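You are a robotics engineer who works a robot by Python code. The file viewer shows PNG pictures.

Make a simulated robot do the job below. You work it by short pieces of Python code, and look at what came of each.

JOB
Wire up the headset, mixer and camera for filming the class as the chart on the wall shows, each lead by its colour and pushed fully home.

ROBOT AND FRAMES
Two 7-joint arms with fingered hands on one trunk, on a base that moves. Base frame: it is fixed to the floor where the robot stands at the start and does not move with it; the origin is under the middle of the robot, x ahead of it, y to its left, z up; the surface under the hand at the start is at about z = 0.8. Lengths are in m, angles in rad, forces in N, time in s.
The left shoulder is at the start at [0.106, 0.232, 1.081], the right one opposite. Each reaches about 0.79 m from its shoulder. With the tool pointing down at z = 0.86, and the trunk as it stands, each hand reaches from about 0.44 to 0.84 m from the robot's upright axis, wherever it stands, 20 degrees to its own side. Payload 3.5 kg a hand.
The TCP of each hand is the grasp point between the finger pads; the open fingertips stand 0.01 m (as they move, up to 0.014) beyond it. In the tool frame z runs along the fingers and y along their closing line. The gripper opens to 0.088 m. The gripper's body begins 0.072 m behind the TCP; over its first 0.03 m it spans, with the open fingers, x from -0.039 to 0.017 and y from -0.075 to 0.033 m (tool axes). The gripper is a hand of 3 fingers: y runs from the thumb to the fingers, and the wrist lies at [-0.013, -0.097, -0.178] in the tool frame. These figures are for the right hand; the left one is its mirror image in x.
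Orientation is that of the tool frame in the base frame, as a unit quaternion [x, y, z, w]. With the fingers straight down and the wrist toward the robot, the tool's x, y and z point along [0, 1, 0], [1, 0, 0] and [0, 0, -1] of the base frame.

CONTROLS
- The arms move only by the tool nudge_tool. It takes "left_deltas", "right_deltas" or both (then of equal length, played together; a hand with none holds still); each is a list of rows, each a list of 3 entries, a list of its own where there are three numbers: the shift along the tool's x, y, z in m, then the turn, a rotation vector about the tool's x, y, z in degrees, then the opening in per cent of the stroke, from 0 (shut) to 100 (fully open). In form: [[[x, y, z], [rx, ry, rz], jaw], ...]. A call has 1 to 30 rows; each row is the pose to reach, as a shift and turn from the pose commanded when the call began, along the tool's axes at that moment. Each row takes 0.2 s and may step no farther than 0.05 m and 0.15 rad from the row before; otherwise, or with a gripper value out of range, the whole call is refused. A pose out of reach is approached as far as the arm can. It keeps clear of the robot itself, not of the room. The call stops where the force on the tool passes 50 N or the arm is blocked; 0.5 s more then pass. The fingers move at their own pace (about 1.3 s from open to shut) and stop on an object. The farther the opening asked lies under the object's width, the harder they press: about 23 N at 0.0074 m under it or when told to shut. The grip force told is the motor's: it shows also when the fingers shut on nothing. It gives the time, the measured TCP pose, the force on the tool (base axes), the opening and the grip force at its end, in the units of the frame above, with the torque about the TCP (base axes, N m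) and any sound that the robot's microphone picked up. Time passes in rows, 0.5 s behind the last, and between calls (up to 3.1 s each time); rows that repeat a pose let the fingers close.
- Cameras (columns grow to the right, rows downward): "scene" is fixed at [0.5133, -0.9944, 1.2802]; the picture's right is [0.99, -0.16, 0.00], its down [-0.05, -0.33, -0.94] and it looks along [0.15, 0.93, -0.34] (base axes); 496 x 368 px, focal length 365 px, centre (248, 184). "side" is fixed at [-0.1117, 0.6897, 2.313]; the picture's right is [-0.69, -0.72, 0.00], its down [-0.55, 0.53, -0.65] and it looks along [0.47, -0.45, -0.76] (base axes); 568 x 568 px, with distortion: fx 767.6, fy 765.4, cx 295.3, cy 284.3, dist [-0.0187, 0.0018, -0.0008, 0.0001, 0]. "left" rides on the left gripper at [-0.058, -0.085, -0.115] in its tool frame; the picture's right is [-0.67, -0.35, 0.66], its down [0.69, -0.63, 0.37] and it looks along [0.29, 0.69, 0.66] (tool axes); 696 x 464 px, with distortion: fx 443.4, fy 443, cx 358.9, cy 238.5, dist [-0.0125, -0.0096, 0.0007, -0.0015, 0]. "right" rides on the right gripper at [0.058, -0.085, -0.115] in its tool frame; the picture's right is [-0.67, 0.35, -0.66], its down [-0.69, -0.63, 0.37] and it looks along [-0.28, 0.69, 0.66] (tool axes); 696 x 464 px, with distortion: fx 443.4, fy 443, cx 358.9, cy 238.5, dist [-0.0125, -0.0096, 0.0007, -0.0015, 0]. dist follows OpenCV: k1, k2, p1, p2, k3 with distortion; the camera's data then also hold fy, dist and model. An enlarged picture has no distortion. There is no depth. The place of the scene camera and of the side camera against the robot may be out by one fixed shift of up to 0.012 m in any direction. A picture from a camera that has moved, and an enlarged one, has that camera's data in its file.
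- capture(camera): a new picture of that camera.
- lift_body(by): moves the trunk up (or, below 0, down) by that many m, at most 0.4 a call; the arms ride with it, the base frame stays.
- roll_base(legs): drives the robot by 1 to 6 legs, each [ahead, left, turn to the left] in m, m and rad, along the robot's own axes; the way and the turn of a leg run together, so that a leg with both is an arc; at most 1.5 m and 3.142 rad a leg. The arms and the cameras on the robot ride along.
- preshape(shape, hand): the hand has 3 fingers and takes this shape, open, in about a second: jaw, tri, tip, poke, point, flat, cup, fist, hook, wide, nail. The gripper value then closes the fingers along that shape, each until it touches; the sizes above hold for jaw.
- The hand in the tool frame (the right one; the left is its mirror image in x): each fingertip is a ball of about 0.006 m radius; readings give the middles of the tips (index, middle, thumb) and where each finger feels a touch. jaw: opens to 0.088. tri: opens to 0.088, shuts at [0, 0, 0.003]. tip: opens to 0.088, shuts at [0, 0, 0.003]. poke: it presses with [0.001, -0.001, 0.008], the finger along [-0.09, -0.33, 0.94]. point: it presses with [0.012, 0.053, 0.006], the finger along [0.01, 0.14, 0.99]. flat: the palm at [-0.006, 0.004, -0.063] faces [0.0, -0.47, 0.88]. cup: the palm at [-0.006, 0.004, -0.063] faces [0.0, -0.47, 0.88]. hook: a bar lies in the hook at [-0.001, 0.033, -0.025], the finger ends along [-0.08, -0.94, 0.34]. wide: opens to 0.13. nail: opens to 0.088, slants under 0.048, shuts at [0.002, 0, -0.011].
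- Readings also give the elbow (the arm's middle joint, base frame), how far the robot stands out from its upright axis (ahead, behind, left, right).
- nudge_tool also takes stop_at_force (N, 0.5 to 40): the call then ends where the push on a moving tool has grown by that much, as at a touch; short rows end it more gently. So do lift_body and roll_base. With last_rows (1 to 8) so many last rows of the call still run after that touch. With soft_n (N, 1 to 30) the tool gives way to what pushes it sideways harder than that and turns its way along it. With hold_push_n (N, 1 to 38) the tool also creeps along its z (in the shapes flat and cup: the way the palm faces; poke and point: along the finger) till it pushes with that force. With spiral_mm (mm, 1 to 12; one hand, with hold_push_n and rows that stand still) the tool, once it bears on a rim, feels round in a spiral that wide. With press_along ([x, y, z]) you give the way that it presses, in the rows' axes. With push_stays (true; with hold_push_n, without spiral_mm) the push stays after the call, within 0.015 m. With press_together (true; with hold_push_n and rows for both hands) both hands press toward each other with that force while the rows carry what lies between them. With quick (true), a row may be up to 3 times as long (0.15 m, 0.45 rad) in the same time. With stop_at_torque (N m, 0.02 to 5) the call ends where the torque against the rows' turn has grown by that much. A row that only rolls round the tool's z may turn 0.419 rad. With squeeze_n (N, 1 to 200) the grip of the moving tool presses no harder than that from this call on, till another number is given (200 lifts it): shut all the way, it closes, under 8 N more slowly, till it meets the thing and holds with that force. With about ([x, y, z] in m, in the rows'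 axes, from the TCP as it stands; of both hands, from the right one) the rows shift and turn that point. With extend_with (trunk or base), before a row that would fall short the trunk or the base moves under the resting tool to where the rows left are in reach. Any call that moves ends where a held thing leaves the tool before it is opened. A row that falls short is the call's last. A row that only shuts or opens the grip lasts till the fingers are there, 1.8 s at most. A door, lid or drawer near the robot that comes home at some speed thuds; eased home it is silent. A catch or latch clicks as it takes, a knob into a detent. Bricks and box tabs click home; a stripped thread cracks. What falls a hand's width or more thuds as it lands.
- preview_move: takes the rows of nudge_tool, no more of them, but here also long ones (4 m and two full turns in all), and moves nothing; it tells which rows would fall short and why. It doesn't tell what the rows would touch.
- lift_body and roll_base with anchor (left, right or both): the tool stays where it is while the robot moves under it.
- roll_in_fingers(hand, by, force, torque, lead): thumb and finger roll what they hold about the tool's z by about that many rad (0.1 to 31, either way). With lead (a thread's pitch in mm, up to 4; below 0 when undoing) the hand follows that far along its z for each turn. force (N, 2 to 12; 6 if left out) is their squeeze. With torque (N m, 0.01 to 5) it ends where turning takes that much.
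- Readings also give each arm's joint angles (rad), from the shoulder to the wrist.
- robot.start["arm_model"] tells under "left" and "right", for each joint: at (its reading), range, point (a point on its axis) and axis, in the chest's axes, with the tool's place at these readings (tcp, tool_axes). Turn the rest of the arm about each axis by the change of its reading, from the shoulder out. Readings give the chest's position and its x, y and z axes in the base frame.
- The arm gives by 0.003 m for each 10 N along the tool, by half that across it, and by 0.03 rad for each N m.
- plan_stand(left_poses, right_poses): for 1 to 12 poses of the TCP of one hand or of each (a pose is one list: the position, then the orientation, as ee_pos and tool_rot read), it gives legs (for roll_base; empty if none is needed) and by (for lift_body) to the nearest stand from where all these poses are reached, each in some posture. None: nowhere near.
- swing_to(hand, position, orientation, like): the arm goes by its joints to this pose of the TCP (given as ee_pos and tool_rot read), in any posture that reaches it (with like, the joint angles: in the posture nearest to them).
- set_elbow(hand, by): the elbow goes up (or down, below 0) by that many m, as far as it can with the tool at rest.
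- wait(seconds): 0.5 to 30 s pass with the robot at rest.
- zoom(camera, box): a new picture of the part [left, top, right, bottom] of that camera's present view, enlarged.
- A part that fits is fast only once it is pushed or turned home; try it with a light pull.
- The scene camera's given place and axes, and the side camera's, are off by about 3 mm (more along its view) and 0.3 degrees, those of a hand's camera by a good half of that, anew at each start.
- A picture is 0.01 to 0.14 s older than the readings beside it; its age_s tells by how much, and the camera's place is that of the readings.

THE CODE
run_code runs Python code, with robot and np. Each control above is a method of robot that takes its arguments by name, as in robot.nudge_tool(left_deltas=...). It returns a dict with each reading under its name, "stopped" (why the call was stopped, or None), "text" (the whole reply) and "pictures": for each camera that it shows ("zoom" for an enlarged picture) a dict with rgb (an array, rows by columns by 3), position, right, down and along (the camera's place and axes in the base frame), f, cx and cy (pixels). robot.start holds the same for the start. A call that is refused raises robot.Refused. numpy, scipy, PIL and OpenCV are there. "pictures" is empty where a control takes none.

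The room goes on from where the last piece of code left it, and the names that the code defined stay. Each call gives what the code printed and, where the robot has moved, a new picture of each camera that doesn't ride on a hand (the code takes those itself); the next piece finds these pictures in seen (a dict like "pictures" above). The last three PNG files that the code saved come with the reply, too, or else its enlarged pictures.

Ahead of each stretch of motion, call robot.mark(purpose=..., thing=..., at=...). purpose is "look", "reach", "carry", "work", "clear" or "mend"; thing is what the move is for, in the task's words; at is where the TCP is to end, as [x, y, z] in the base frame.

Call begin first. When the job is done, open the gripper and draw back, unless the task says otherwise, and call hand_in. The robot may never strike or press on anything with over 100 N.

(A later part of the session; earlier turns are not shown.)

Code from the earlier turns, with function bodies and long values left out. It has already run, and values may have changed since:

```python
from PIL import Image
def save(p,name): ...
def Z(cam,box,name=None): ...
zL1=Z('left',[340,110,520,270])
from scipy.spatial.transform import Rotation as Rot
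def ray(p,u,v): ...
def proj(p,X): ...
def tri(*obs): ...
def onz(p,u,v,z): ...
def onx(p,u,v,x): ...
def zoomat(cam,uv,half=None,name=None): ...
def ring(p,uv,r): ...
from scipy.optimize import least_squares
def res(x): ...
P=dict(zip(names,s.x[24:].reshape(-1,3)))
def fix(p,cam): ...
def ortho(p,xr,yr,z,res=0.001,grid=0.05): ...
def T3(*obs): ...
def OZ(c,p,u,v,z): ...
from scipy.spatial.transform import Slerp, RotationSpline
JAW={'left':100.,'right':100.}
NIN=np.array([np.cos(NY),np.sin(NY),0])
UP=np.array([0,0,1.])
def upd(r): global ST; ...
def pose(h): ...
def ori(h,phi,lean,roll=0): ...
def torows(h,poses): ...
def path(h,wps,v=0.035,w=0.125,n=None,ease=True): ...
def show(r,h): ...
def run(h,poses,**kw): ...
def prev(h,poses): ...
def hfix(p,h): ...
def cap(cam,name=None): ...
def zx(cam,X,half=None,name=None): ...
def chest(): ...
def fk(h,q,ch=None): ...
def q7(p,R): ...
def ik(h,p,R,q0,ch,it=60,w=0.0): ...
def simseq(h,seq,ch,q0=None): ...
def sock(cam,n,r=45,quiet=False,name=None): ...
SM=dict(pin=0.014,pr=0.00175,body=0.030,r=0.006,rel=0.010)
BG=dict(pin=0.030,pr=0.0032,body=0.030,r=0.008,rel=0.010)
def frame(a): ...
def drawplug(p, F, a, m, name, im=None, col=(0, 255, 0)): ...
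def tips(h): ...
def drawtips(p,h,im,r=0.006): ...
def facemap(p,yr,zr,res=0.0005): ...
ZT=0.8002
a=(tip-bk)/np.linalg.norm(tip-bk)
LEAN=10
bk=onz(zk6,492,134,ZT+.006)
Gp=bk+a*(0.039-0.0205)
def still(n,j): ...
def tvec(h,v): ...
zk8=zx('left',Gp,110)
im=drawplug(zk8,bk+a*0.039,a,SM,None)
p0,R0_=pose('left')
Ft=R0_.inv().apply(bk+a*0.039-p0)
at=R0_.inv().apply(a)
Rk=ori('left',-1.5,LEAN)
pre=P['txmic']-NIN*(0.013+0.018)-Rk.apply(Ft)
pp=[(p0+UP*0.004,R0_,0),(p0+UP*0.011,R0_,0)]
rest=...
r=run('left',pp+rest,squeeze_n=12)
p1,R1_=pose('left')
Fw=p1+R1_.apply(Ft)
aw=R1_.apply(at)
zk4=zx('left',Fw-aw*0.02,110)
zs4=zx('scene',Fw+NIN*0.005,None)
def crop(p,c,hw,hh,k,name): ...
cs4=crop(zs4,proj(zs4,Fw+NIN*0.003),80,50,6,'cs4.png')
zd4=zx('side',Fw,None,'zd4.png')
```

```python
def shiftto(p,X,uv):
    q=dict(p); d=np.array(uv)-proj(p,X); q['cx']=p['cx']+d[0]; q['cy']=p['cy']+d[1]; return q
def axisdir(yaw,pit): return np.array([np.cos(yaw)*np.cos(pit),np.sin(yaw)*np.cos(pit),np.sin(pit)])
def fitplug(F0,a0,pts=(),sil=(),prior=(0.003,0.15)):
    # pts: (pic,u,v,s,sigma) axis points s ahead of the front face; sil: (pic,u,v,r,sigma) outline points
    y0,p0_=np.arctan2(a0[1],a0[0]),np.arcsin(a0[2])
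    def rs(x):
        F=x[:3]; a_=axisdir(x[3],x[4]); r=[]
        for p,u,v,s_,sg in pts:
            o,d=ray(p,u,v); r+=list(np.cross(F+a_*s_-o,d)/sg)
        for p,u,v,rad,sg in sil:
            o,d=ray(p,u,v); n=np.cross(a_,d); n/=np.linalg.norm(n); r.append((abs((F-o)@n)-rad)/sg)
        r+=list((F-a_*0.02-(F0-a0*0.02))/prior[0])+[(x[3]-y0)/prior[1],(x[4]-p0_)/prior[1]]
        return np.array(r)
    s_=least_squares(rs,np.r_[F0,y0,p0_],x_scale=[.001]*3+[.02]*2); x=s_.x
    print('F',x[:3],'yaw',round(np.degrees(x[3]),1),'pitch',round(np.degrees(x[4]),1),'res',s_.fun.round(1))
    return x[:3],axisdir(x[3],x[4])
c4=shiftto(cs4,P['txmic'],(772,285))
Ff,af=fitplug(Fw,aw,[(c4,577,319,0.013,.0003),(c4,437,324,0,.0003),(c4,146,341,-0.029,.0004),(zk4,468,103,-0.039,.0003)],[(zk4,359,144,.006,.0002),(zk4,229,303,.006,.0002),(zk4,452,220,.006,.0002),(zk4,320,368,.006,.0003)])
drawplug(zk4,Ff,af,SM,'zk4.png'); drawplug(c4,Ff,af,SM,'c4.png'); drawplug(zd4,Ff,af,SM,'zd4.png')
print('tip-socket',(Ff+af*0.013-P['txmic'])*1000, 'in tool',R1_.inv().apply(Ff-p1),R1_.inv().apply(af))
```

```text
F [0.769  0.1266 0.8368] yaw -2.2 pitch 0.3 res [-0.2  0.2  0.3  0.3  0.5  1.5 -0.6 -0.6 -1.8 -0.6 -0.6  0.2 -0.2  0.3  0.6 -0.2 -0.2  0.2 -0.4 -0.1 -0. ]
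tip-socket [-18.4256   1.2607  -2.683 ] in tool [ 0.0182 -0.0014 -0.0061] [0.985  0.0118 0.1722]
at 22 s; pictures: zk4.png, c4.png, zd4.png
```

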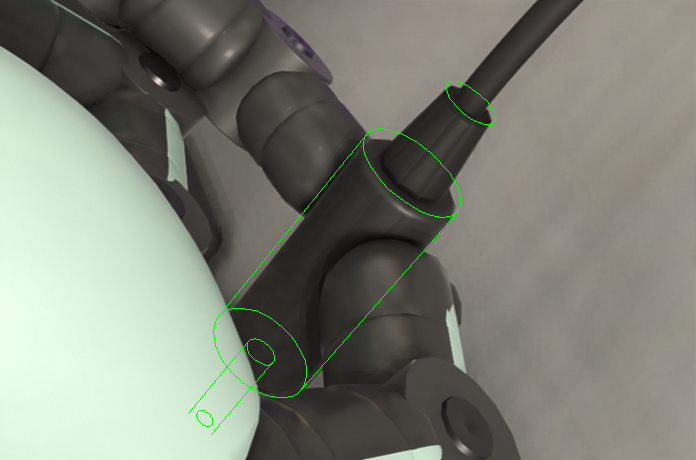

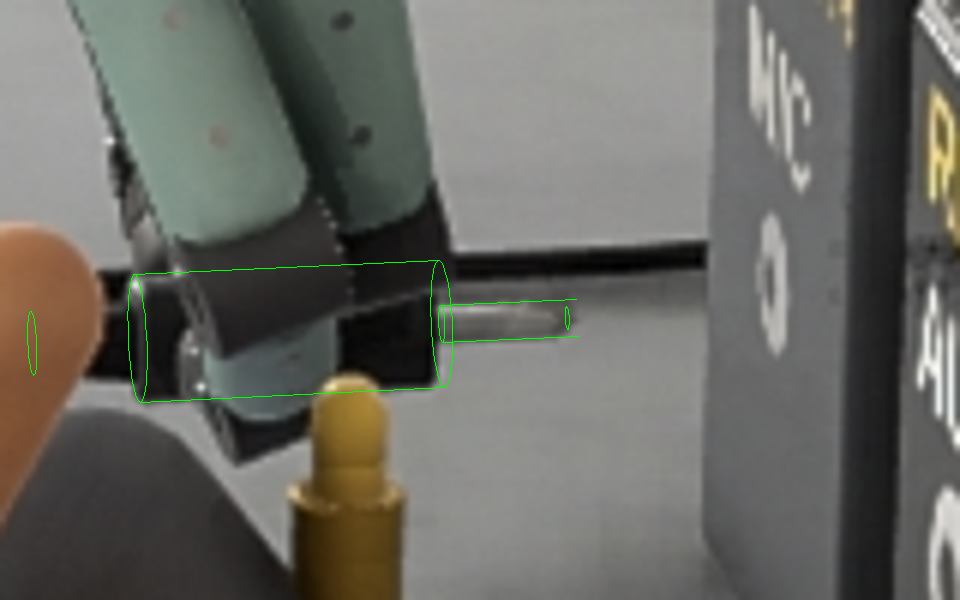

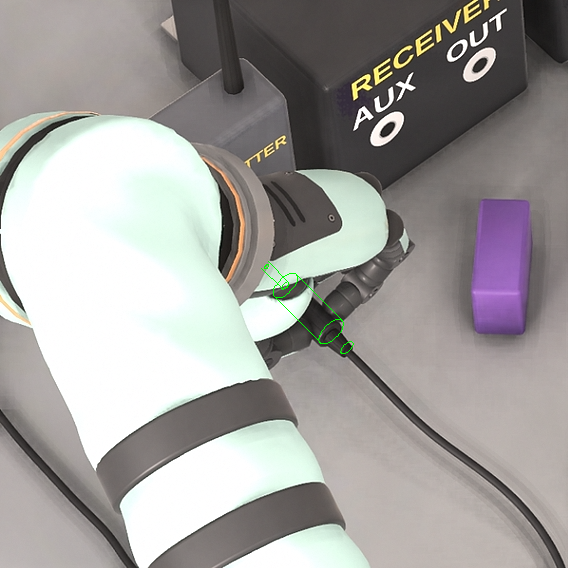

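```python
def approach(h,S,F,a_,m,gap=0.003,depth=None,step=0.002,n0=3):
    p,R=pose(h); Rc=Rot.align_vectors([NIN],[a_])[0]; R2=Rc*R
    Ft=R.inv().apply(F-p); home=S-R2.apply(Ft)
    start=home-NIN*(m['pin']+gap)
    pp=[]
    for u in np.linspace(0,1,n0+1)[1:]:
        d=start-p; al=(d@NIN)*NIN; pp.append((p+al*u+(d-al)*min(1,u*1.4),Slerp([0,1],Rot.concatenate([R,R2]))(min(1,u*1.4)),0))
    L=gap+(m['pin'] if depth is None else depth); n=int(np.ceil(L/step))
    pp+=[(start+NIN*L*(i+1)/n,R2,0) for i in range(n)]
    return pp,home
pp,home=approach('left',P['txmic'],Ff,af,SM,step=0.0015)
robot.mark(purpose='work',thing='black lead into transmitter MIC',at=[float(x) for x in home])
r=run('left',pp,stop_at_force=4,squeeze_n=20); print('short of home',(home-pose('left')[0])@NIN,home,r['left_fingertips'])
zs5=zx('scene',P['txmic']-NIN*0.015,None); cs5=crop(zs5,proj(zs5,P['txmic']-NIN*0.018),80,50,6,'cs5.png')
p1,R1_=pose('left'); zk5=zx('left',p1+UP*0.008,110,'zk5.png')
```

```text
left t 25.2 stop stopped in row 12 (left hand): the force on the tool changed by as much as was asked; the commanded pose now lies on the row's line, as far along as the tool got pos [0.778, 0.1237, 0.8294] F [0.0, -1.5, -0.7] T [0.02, -0.05, -0.06] gap 0.0055 grip 20.1
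   {'left_touch': [[-0.0017, 0.0041, -0.0085], None, [-0.0014, -0.0066, -0.0116]], "left joints allow a turn about the tool's z of": [0.698, -3.665], 'stopped in row 12 (left hand)': "the force on the tool changed by as much as was asked; the commanded pose now lies on the row's line, as far along as the tool got"}
short of home 0.005481795319823784 [0.7835 0.1236 0.8303] [[-0.0031, 0.0081, -0.0101], [0.0072, -0.0018, -0.0499], [-0.0019, -0.0103, -0.0118]]
at 25 s; pictures: scene, side, cs5.png, zk5.png
```

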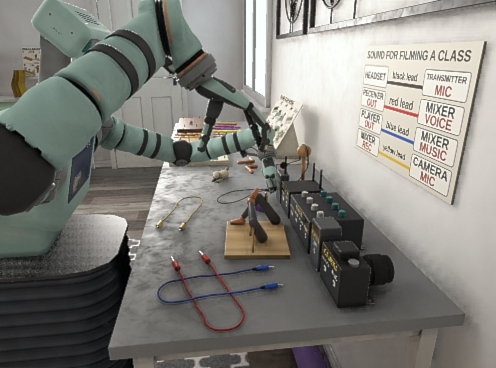

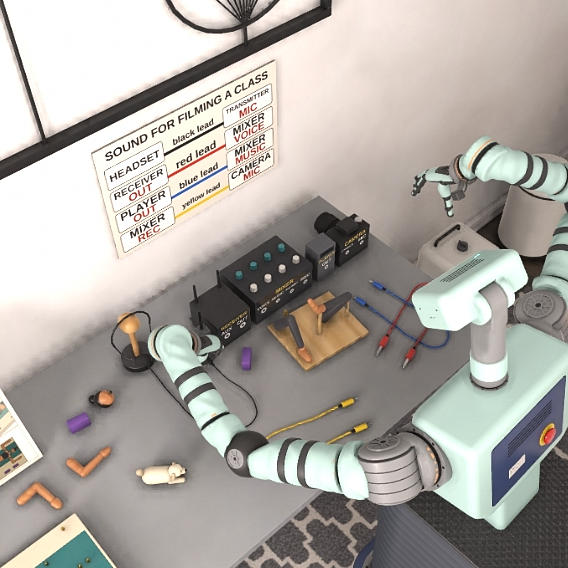

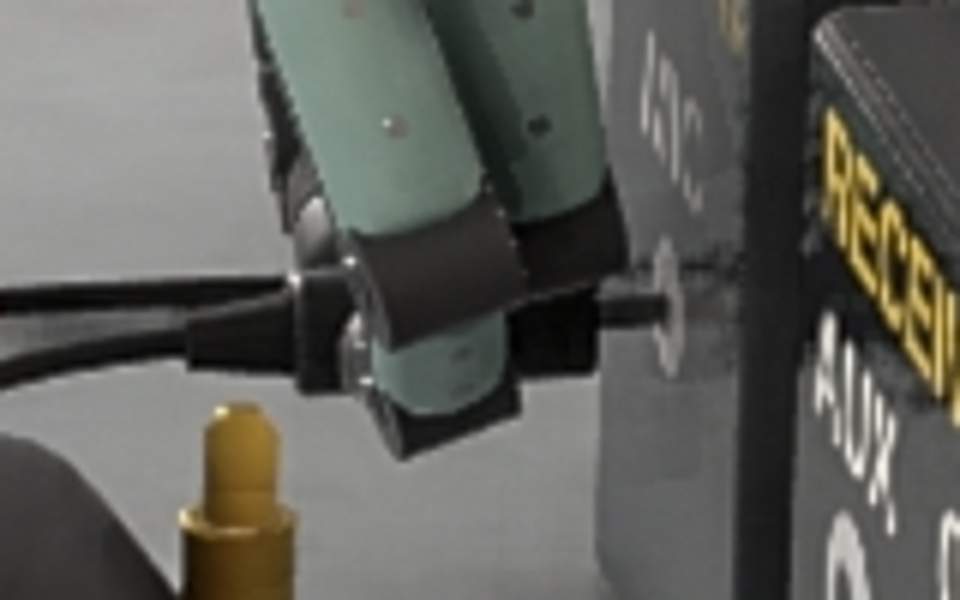

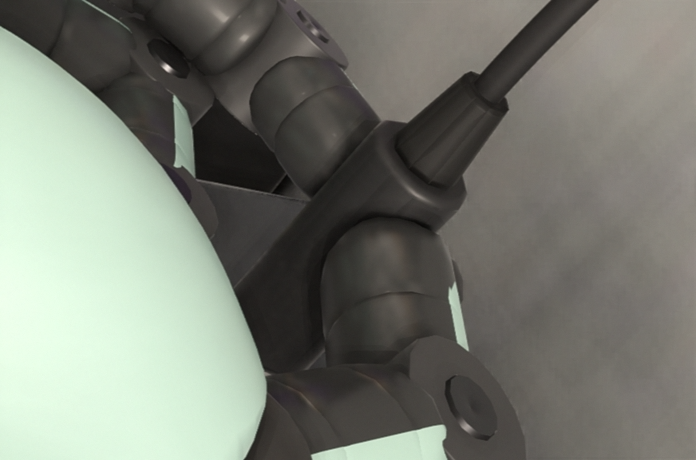

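```python
def push(h,L,step=0.001,j=0,dirn=None,**kw):
    p,R=pose(h); d=NIN if dirn is None else dirn; n=int(np.ceil(abs(L)/step))
    return run(h,[(p+d*L*(i+1)/n,R,j) for i in range(n)],**kw)
r=push('left',0.012,stop_at_force=13); print(r['text'][-400:]); print('short of home',(home-pose('left')[0])@NIN,r['left_fingertips'])
zs5=zx('scene',P['txmic']-NIN*0.015,None); cs5=crop(zs5,proj(zs5,P['txmic']-NIN*0.018),80,50,6,'cs5.png')
p1,R1_=pose('left'); zk5=zx('left',p1+UP*0.008,110,'zk5.png')
```

```text
left t 28.0 stop None pos [0.7874, 0.1219, 0.8298] F [-8.3, -1.3, 0.2] T [0.01, -0.08, -0.04] gap 0.0058 grip 20.4
   {'left_touch': [[-0.0019, 0.0047, -0.0088], None, [-0.004, -0.0066, -0.0115]], "left joints allow a turn about the tool's z of": [0.524, -3.665], 'heard': 'snap'}
2, 2.292, -2.0, 1.518]
right_elbow: [0.3329, -0.6097, 1.1563]
left joints allow a turn about the tool's z of: [0.524, -3.665]
trunk travel left (down, up): [-0.149, 0.305]
robot x, y, heading: [0.127, -0.1026, 0.005]
stands out: [0.7, 0.248, 0.415, 0.574]
chest position: [0.1752, -0.1032, 1.0725]
chest axes: [[0.9696, 0.0016, -0.2449], [-0.0015, 1.0, 0.0007], [0.2449, -0.0003, 0.9696]]
heard: snap
short of home -0.003961015318724927 [[-0.0031, 0.0069, -0.0101], [0.0072, -0.0018, -0.0499], [-0.0044, -0.0111, -0.0114]]
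at 28 s; pictures: scene, side, cs5.png, zk5.png
```

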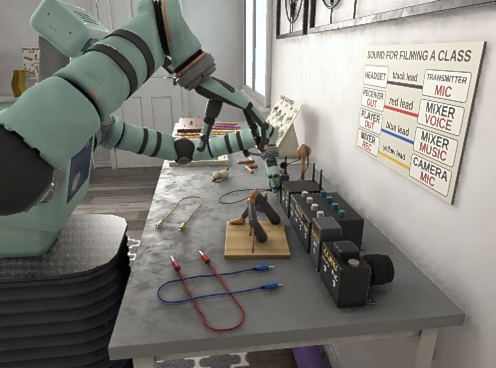

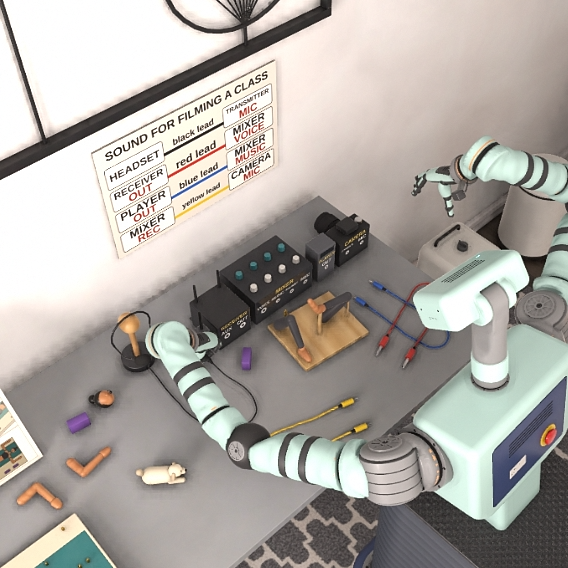

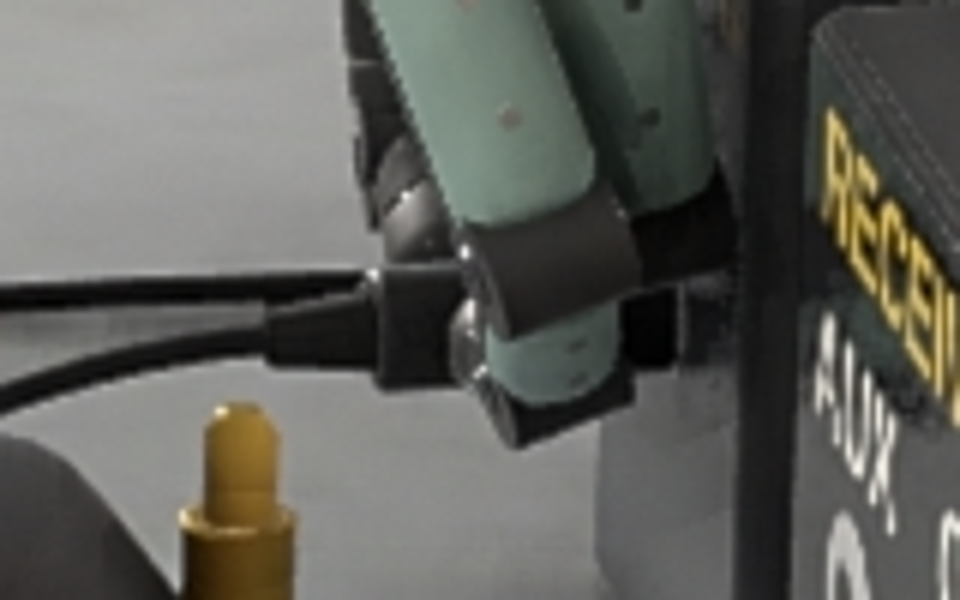

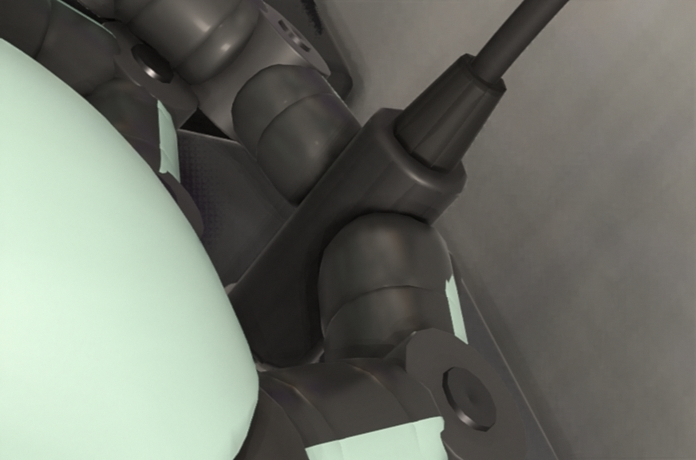

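```python
def pull(h,L):
    p,R=pose(h); pp=[(p-NIN*L*u,R,0) for u in(0.45,0.8,1,1,1)]
    return run(h,pp)
r=pull('left',0.0058); print(r['left_fingertips'])
zs5=zx('scene',P['txmic']-NIN*0.015,None); cs5=crop(zs5,proj(zs5,P['txmic']-NIN*0.018),80,50,6,'cs5.png')
```

```text
left t 29.5 stop None pos [0.7838, 0.1225, 0.8298] F [3.8, 0.1, 1.0] T [0.01, 0.05, 0.04] gap 0.0053 grip 17.0
   {'left_mean force': [2.96, 0.19, 0.71], 'left_touch': [[-0.0007, 0.0034, -0.0079], None, [-0.0016, -0.0081, -0.0097]], 'right_mean force': [0.24, 0.01, -0.1], "left joints allow a turn about the tool's z of": [0.524, -3.665]}
[[-0.0031, 0.0069, -0.0101], [0.0072, -0.0018, -0.0499], [-0.0032, -0.0107, -0.0117]]
at 29 s; pictures: scene, side, cs5.png
```

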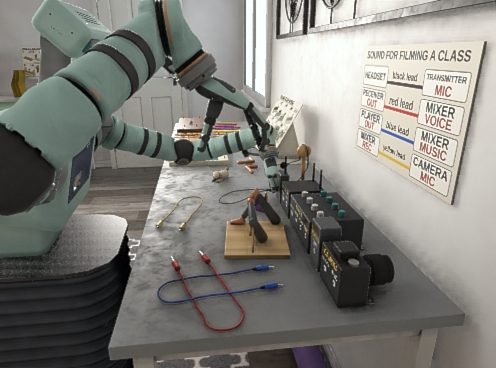

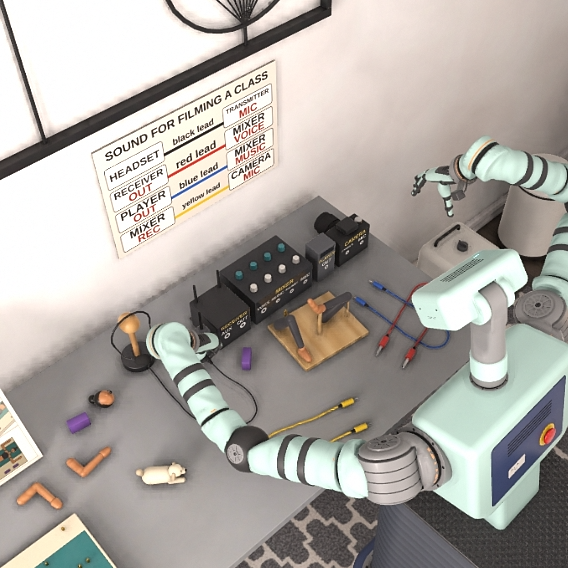

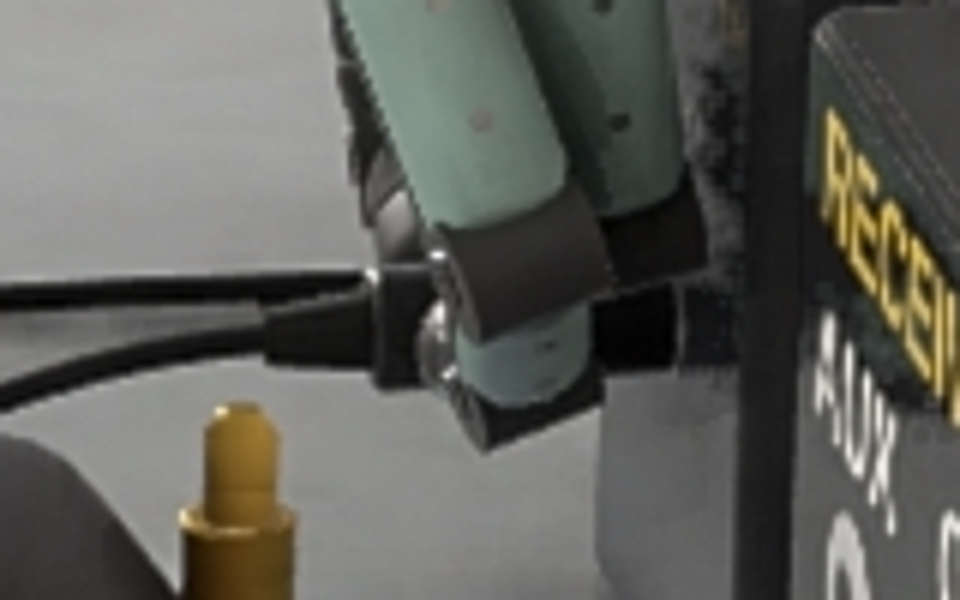

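```python
p0,R0_=pose('left')
robot.mark(purpose='clear',thing='black lead',at=[float(x) for x in p0+[-0.012,0,0.05]])
aR1=np.array([0.5265-0.5490,-0.1842+0.2495,0]);aR1/=np.linalg.norm(aR1); phi=np.degrees(np.arctan2(aR1[1],aR1[0])); print(phi)
Rg=ori('left',phi,LEAN); Gp=np.array([0.5358,-0.212,0.808])-aR1*0.0205
hov=Gp-Rg.apply([-0.0018,0,-0.0115]); hov[2]=0.835
rel=[(p0+NIN*0.001,R0_,30)]
mv=path('left',[(p0+[-0.006,0,0.03],R0_,30),(p0+[-0.04,-0.005,0.085],ori('left',6,LEAN),30),([0.60,0.0,0.965],ori('left',52,LEAN),30),([0.548,-0.19,0.90],ori('left',98,LEAN),30),(hov,Rg,30)],v=0.035,w=0.13)
mv=[(p,R,30) for p,R,j in mv]; print(len(mv)); prev('left',rel+mv)
simseq('left',[(str(i),p,R) for i,(p,R,j) in enumerate(mv) if i%4==3 or i==len(mv)-1],chest())
```

```text
109.01208459082088
19
every row is in reach
left fingertips at the last pose, as now bent (base frame): [[0.55, -0.23, 0.844], [0.541, -0.23, 0.885], [0.533, -0.235, 0.846]]
3        err 0.0002 q [ 1.12  0.83 -0.25  1.51  2.04 -1.92 -0.2 ] margin 0.83 elbow [0.46 0.3  0.96] wrist [0.69 0.2  1.1 ]
7        err 0.0000 q [ 1.17  0.98 -0.45  2.15  1.79 -1.87  0.85] margin 0.37 elbow [0.45 0.33 0.99] wrist [0.55 0.1  1.14]
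11       err 0.0000 q [ 1.67  0.76 -1.03  2.23  1.82 -2.23  2.07] margin 0.28 elbow [0.52 0.23 1.08] wrist [ 0.48 -0.05  1.13]
15       err 0.0000 q [ 2.04  0.26 -1.44  1.77  2.04 -2.27  2.81] margin 0.19 elbow [0.52 0.05 1.13] wrist [ 0.45 -0.22  1.08]
18       err 0.0001 q [ 2.02  0.03 -1.58  1.5   2.03 -2.18  2.92] margin 0.08 elbow [ 0.5  -0.01  1.1 ] wrist [ 0.46 -0.28  1.01]
at 29 s; pictures: scene, side
```

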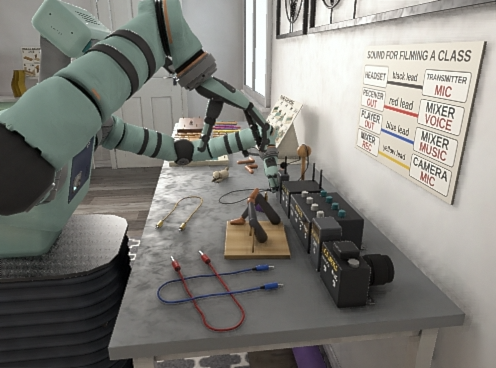

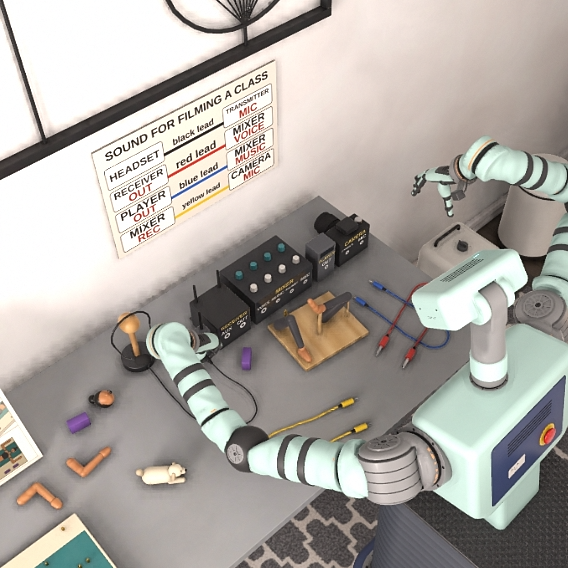

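```python
def release(h,j=30,up=0.035,back=0.007):
    p,R=pose(h)
    robot.mark(purpose='clear',thing='plugged lead',at=[float(x) for x in p-NIN*back+UP*up])
    return run(h,[(p,R,j)]+[(p-NIN*back*u+UP*up*u,R,j) for u in(0.25,0.65,1.0)])
r=release('left'); print(r['left_fingertips'])
robot.mark(purpose='reach',thing='red lead, first plug',at=[float(hov[0]),float(hov[1]),0.798])
mv=path('left',[(p0+[-0.045,-0.005,0.085],ori('left',8,LEAN),30),([0.60,0.0,0.965],ori('left',52,LEAN),30),([0.548,-0.19,0.90],ori('left',98,LEAN),30),(hov,Rg,30)],v=0.035,w=0.13)
r=run('left',mv); print(r['left_elbow'],r['left_joint angles'],r['left_fingertips'])
zr1=zx('left',Gp+aR1*0.008,120,'zr1.png')
zd5=zx('side',P['txmic']-NIN*0.03-np.array([0,0.03,0]),None,'zd5.png')
```

```text
left t 31.5 stop None pos [0.7768, 0.1224, 0.8649] F [-0.1, 0.5, -0.6] T [-0.01, -0.02, 0.0] gap 0.0267 grip 0.0
   {"left joints allow a turn about the tool's z of": [0.698, -3.665]}
[[-0.0014, 0.0204, -0.0105], [0.0077, -0.0033, -0.0394], [-0.001, -0.0203, -0.0109]]
left t 36.0 stop None pos [0.5421, -0.2271, 0.8343] F [0.5, -0.6, -0.2] T [0.02, 0.01, -0.01] gap 0.0267 grip 0.0
   {"left joints allow a turn about the tool's z of": [3.316, 0.0]}
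[0.5031, -0.0091, 1.1013] [2.018, 0.035, -1.595, 1.517, 2.018, -2.161, 2.93] [[-0.0014, 0.0204, -0.0105], [0.0077, -0.0033, -0.0394], [-0.001, -0.0203, -0.0109]]
at 36 s; pictures: scene, side, zr1.png, zd5.png
```

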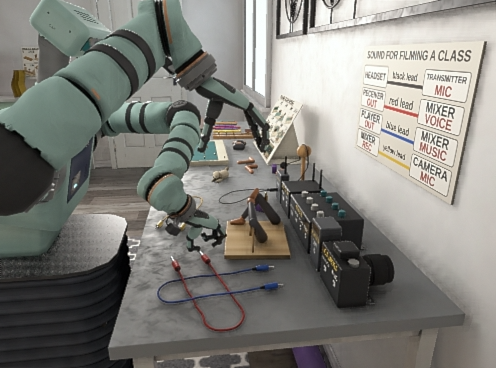

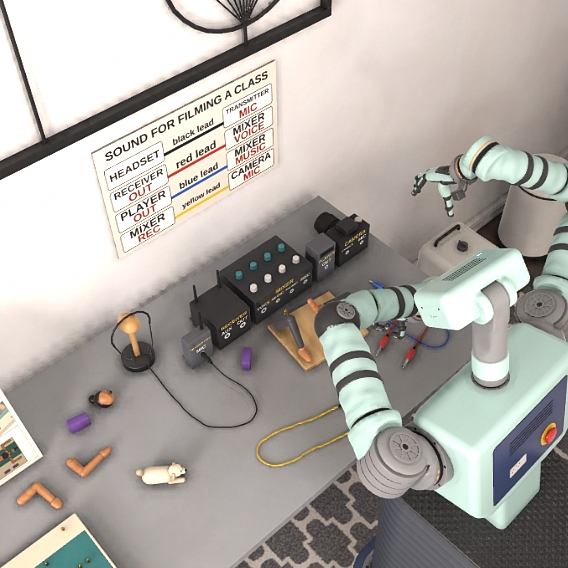

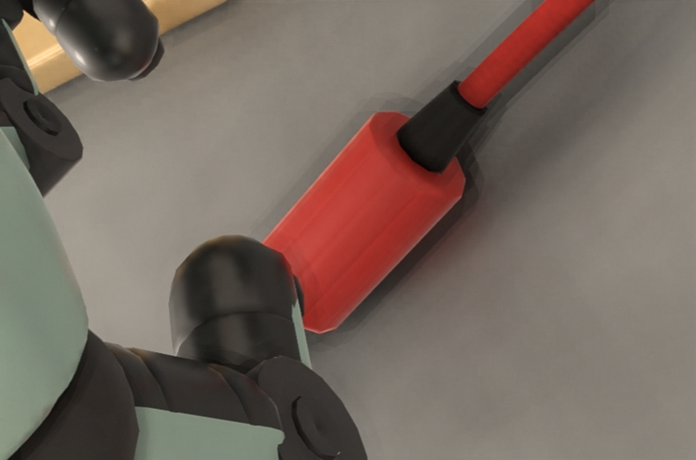

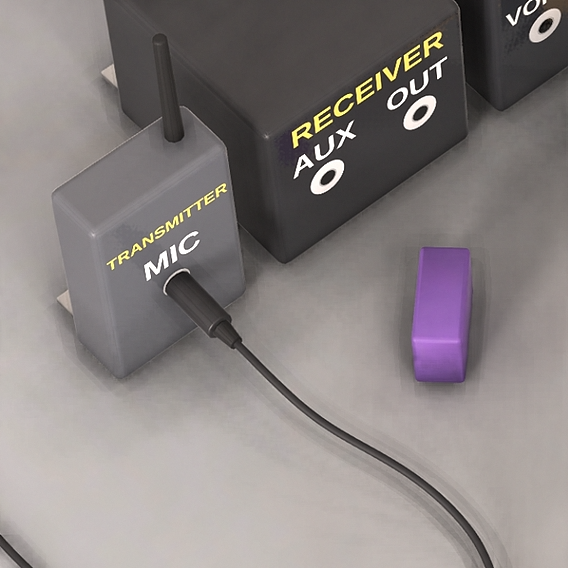

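```python
def fitlying(F0,a0,m,pts=(),sil=(),z=None):
    z=ZT+m['r'] if z is None else z
    def rs(x):
        F=np.array([x[0],x[1],z]); a_=axisdir(x[2],0); r=[]
        for p,u,v,s_,sg in pts:
            o,d=ray(p,u,v); r+=list(np.cross(F+a_*s_-o,d)/sg)
        for p,u,v,rad,sg in sil:
            o,d=ray(p,u,v); n=np.cross(a_,d); n/=np.linalg.norm(n); r.append((abs((F-o)@n)-rad)/sg)
        return np.array(r)
    s_=least_squares(rs,[F0[0],F0[1],np.arctan2(a0[1],a0[0])],x_scale=[.001,.001,.02]); x=s_.x
    print('F',x[:2],'yaw',round(np.degrees(x[2]),1),'res',s_.fun.round(1))
    return np.array([x[0],x[1],z]),axisdir(x[2],0)
BG.update(body=0.030)
Fr,ar=fitlying(np.array([0.5358,-0.212]),aR1,BG,[(zr1,471,96,-0.040,.0003)],[(zr1,369,120,.008,.0002),(zr1,266,241,.008,.0002),(zr1,463,197,.008,.0002),(zr1,338,325,.008,.0002)])
drawtips(zr1,'left',drawplug(zr1,Fr,ar,BG,None)).save('fit.png')
zsH=zx('scene',pose('left')[0]+UP*0.03,None,'zsH.png')
p0,R0_=pose('left'); print(tips('left'))
```

```text
F [ 0.5345 -0.2105] yaw 109.6 res [ 0.1 -0.2 -0.1 -2.5 -4.1 -2.3 -3.8]
[[ 0.5624 -0.2235  0.8445]
 [ 0.5385 -0.2275  0.8744]
 [ 0.5238 -0.2365  0.8448]]
at 36 s; pictures: fit.png, zsH.png
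```

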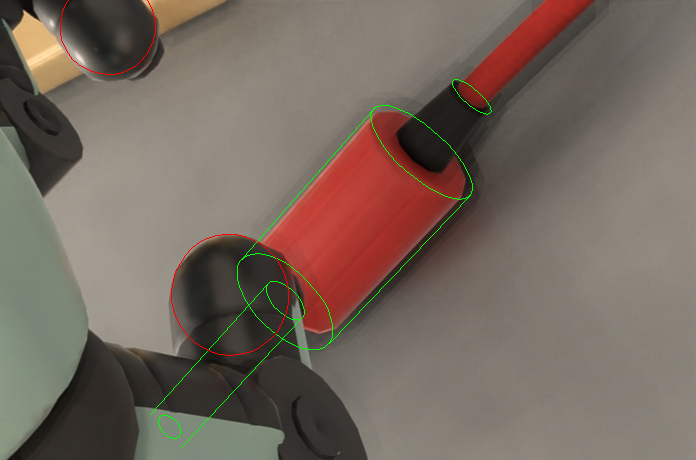

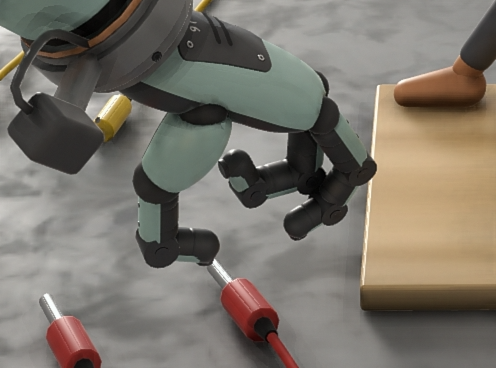

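```python
BG.update(r=0.0075,body=0.029)
Fr,ar=fitlying(Fr,ar,BG,[(zr1,471,96,-0.039,.0003)],[(zr1,369,120,.0075,.0002),(zr1,266,241,.0075,.0002),(zr1,463,197,.0075,.0002),(zr1,338,325,.0075,.0002)])
def grasp(h,F,a_,j=26,back=0.0205,lean=None,side=0.0,z0=0.7985,n=None):
    phi=np.degrees(np.arctan2(a_[1],a_[0])); Rg=ori(h,phi,LEAN if lean is None else lean)
    Gp=F-a_*back+side*np.cross(UP,a_); sx=-1 if h=='left' else 1
    t=Gp-Rg.apply([sx*0.0022,-0.001,-0.0105]); t[2]=z0
    p,R=pose(h); mid=t.copy(); mid[2]=min(p[2]-0.005,t[2]+0.02)
    pp=path(h,[(mid,Rg,j),(t,Rg,j)],v=0.014,n=n); r=run(h,pp)
    if abs(r[h+'_force'][2])>4 or r['stopped']: print('contact on the way down'); return None
    r=upd(robot.nudge_tool(**{h+'_deltas':still(5,j)+still(1,0)},hold_push_n=3,squeeze_n=5,press_along=tvec(h,-UP))); JAW[h]=0; show(r,h); print(r[h+'_fingertips'])
    return Gp
Gp=grasp('left',Fr,ar,26)
zr2=zx('left',Fr-ar*0.02,110); drawtips(zr2,'left',drawplug(zr2,Fr,ar,BG,None)).save('fit.png')
zsH=zx('scene',pose('left')[0]+UP*0.02,None,'zsH.png')
```

```text
F [ 0.5351 -0.2112] yaw 109.7 res [ 0.1 -0.2 -0.1  0.1 -1.4  0.3 -1.3]
left t 37.2 stop None pos [0.5429, -0.2264, 0.7994] F [-0.9, 0.2, -0.5] T [0.02, -0.01, -0.02] gap 0.0222 grip 0.0
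   {"left joints allow a turn about the tool's z of": [3.491, 0.0]}
left t 40.1 stop None pos [0.5419, -0.2268, 0.7962] F [0.8, 1.0, 5.2] T [-0.07, -0.05, 0.02] gap 0.0117 grip 4.9
   {'left_mean force': [0.33, 0.34, 2.11], 'left_touch': [[-0.0046, 0.0077, -0.0084], None, [-0.0016, -0.0091, -0.013]], 'right_mean force': [-0.06, -0.02, 0.11], "left joints allow a turn about the tool's z of": [3.316, 0.0]}
[[-0.0039, 0.01, -0.0108], [0.0073, -0.0024, -0.0467], [-0.0024, -0.0148, -0.0119]]
at 40 s; pictures: scene, side, fit.png, zsH.png
```

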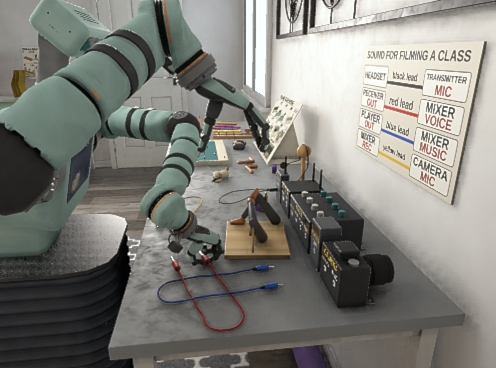

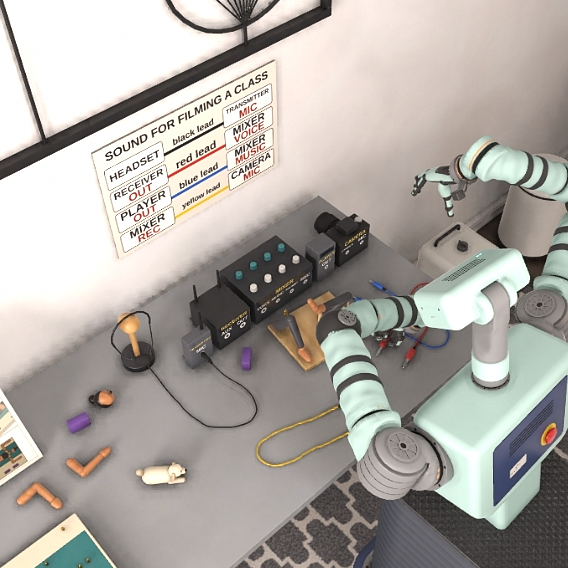

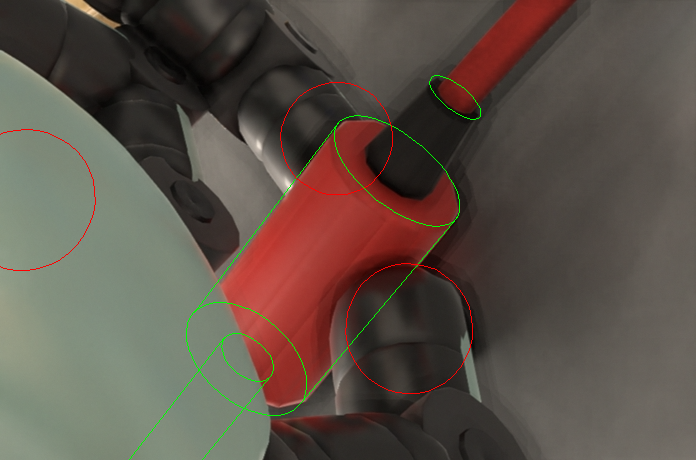

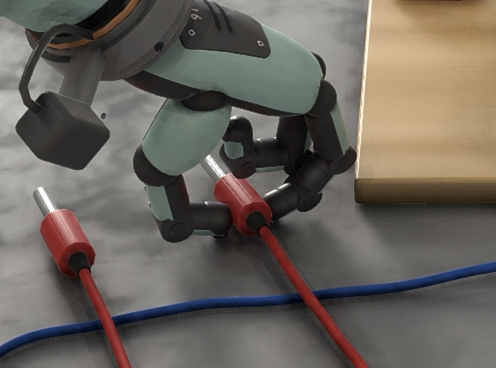

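```python
p0,R0_=pose('left'); FtR=R0_.inv().apply(Fr-p0); atR=R0_.inv().apply(ar); print(FtR,atR)
wait1=np.array([0.665,0.018,0.868])
robot.mark(purpose='carry',thing='red lead to mixer VOICE',at=[float(x) for x in wait1])
mv=path('left',[(p0+[-0.002,0.002,0.018],R0_,0),([0.525,-0.15,0.835],ori('left',100,LEAN),0),([0.525,-0.05,0.86],ori('left',76,LEAN),0),([0.575,0.02,0.87],ori('left',35,LEAN),0),(wait1,Rk,0)],v=0.02,w=0.11)
print(len(mv),[ (p-p0).round(3) for p,R,j in mv[:4]]); prev('left',mv)
r=run('left',mv,squeeze_n=20); print(r['left_fingertips'],r['left_elbow'])
ortho(zx('side',[0.58,-0.15,0.8],150),(0.35,0.85),(-0.5,0.25),0.803).save('o1.png')
ortho(zx('scene',[0.58,-0.2,0.8],130),(0.35,0.85),(-0.5,0.25),0.803).save('o2.png')
p1,R1_=pose('left'); Fw=p1+R1_.apply(FtR); aw=R1_.apply(atR)
zr3=zx('left',Fw-aw*0.02,110); drawplug(zr3,Fw,aw,BG,'fit.png')
```

```text
[ 0.0187 -0.0012 -0.0083] [ 0.9844 -0.0029  0.1757]
24 [array([-0.001,  0.001,  0.011]), array([-0.004,  0.006,  0.023]), array([-0.009,  0.022,  0.029]), array([-0.013,  0.045,  0.033])]
every row is in reach
left fingertips at the last pose, as now bent (base frame): [[0.659, 0.009, 0.875], [0.663, 0.022, 0.912], [0.661, 0.033, 0.876]]
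left t 45.6 stop None pos [0.6631, 0.0191, 0.8649] F [0.2, -0.2, -0.4] T [-0.01, -0.02, 0.03] gap 0.0083 grip 8.9
   {'left_touch': [[-0.0038, 0.0059, -0.0119], None, [-0.0032, -0.008, -0.0124]], "left joints allow a turn about the tool's z of": [3.84, -2.094]}
[[-0.0039, 0.0091, -0.0112], [0.0065, -0.0021, -0.05], [-0.0028, -0.0121, -0.0119]] [0.4564, 0.3358, 1.0549]
at 46 s; pictures: scene, side, o1.png, o2.png, fit.png
```

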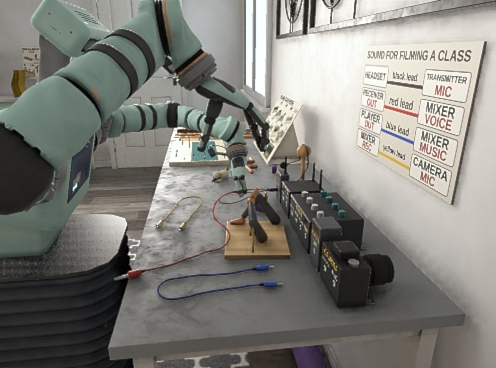

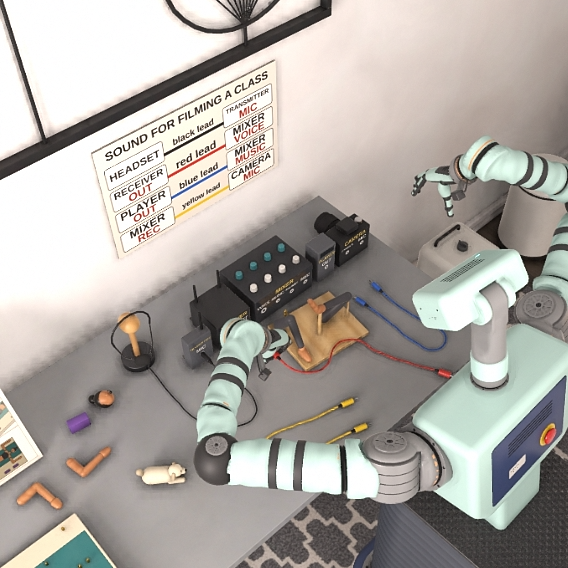

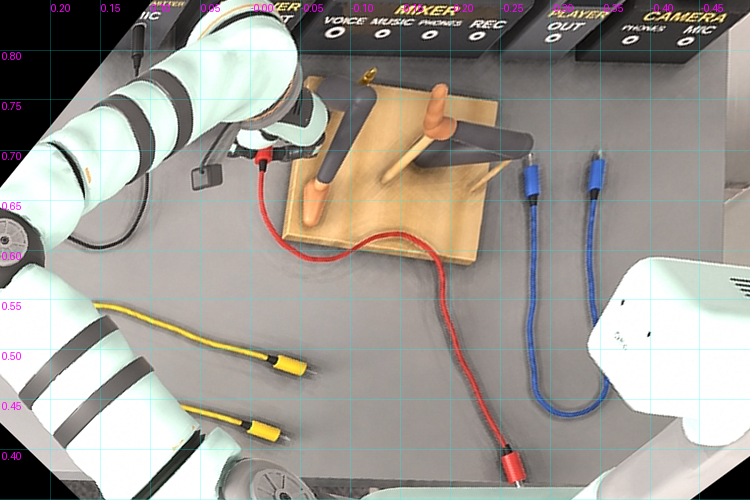

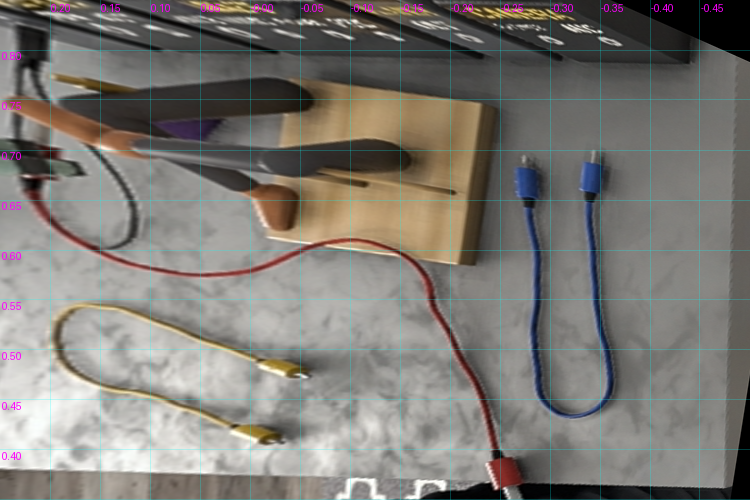

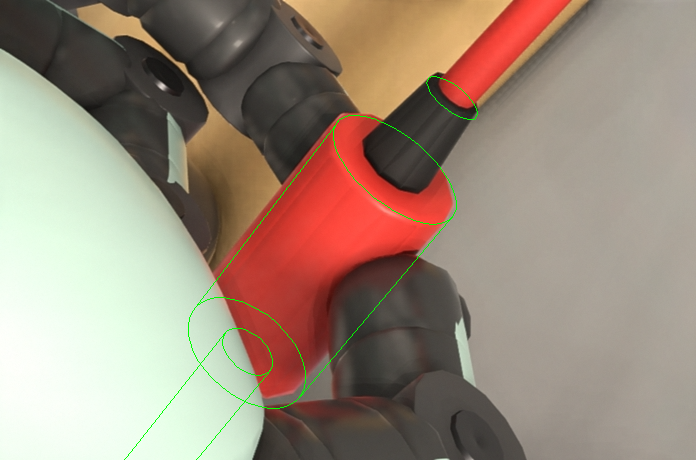

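```python
zL1f=fix(zL1,'left')
for s_,l_ in[((423,248),(463,263)),((469,249),(505,259)),((414,339),(443,374)),((466,341),(486,372))]: print(tri((zd5,*s_),(zL1f,*l_)))
zs6=zx('scene',Fw+aw*0.005,None); cs6=crop(zs6,proj(zs6,Fw+aw*0.005),100,60,5,'cs6.png')
print(proj(cs6,Fw+aw*0.03),proj(cs6,Fw),proj(cs6,Fw-aw*0.039))
ze=zx('scene',[0.40,-0.26,0.8],None,'ze.png')
zd6=zx('side',Fw,None); drawplug(zd6,Fw,aw,BG,'zd6.png')
```

```text
(array([0.7523, 0.0394, 0.827 ]), array([0.3232, 0.3232]))
(array([0.7386, 0.027 , 0.8282]), array([0.3719, 0.3719]))
(array([0.72  , 0.072 , 0.8284]), array([0.4867, 0.4867]))
(array([0.7041, 0.059 , 0.8319]), array([0.2823, 0.2823]))
[748.6734 294.8046] [457.2517 307.8714] [ 75.1765 325.003 ]
at 46 s; pictures: cs6.png, ze.png, zd6.png
```

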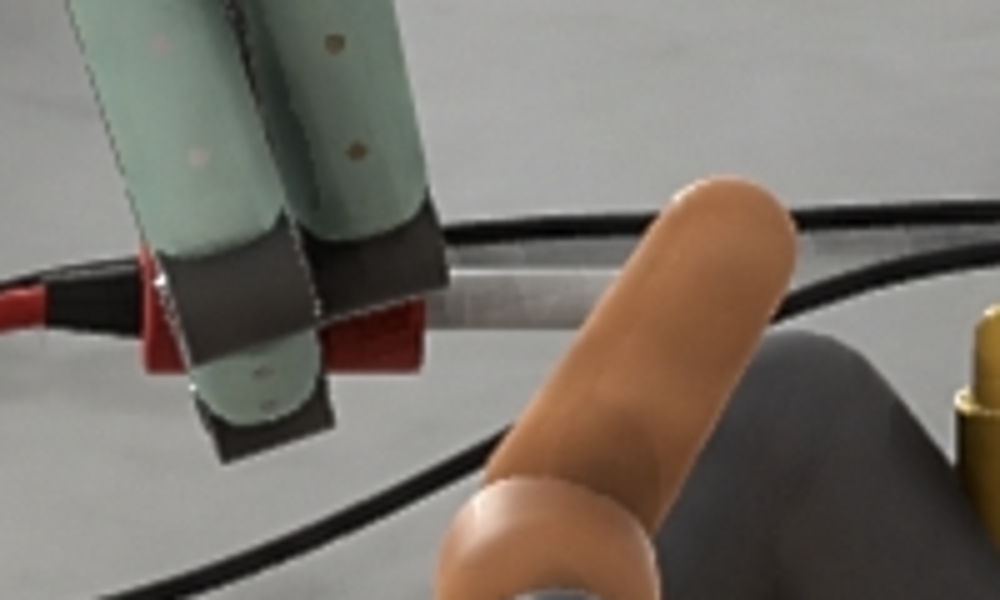

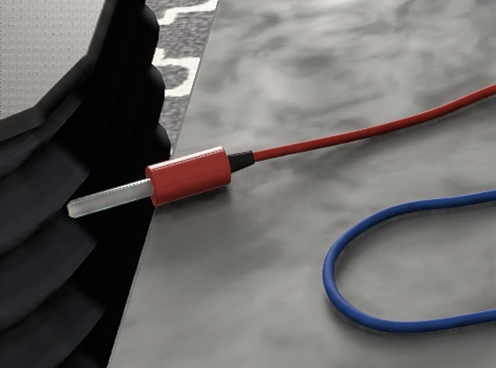

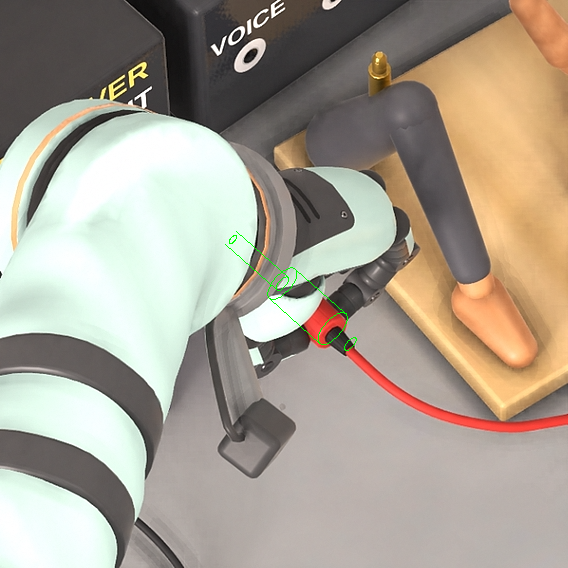

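```python
P['rxout']=np.array([0.7974,0.0012,0.8392])
Rk8=ori('left',-1.5,LEAN-1.5,8)
pre=P['rxout']-NIN*(0.030+0.009)-Rk8.apply(FtR); print(pre)
robot.mark(purpose='carry',thing='red lead to receiver OUT',at=[float(x) for x in pre])
mv=path('left',[([0.715,0.009,0.858],ori('left',-1.5,LEAN-1,5),0),(pre+UP*0.0015,Rk8,0)],v=0.013)
r=run('left',mv,squeeze_n=20); print(r['left_fingertips'],r['left_elbow'])
p1,R1_=pose('left'); Fw=p1+R1_.apply(FtR); aw=R1_.apply(atR)
zr3=zx('left',Fw-aw*0.02,110); drawplug(zr3,Fw,aw,BG,'fit.png')
zs6=zx('scene',Fw+aw*0.005,None); cs6=crop(zs6,proj(zs6,Fw+aw*0.005),100,60,5,'cs6.png')
print(proj(cs6,P['rxout']),proj(cs6,Fw+aw*0.03),proj(cs6,Fw),proj(cs6,Fw-aw*0.039))
zd6=zx('side',Fw,None); drawplug(zd6,Fw,aw,BG,'zd6.png')
```

```text
[0.7411 0.003  0.8281]
left t 47.9 stop None pos [0.7423, 0.003, 0.8302] F [0.0, -0.2, -1.0] T [-0.01, -0.01, 0.01] gap 0.0083 grip 8.9
   {'left_touch': [[-0.0026, 0.0052, -0.0129], None, [-0.0029, -0.0087, -0.0125]], "left joints allow a turn about the tool's z of": [1.047, -2.443]}
[[-0.0044, 0.0082, -0.0122], [0.0065, -0.0021, -0.05], [-0.0031, -0.0128, -0.0107]] [0.5062, 0.2597, 1.0439]
[821.8331 305.5343] [746.6535 299.1354] [455.0343 306.1658] [ 72.7263 315.3825]
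at 48 s; pictures: scene, side, fit.png, cs6.png, zd6.png
```

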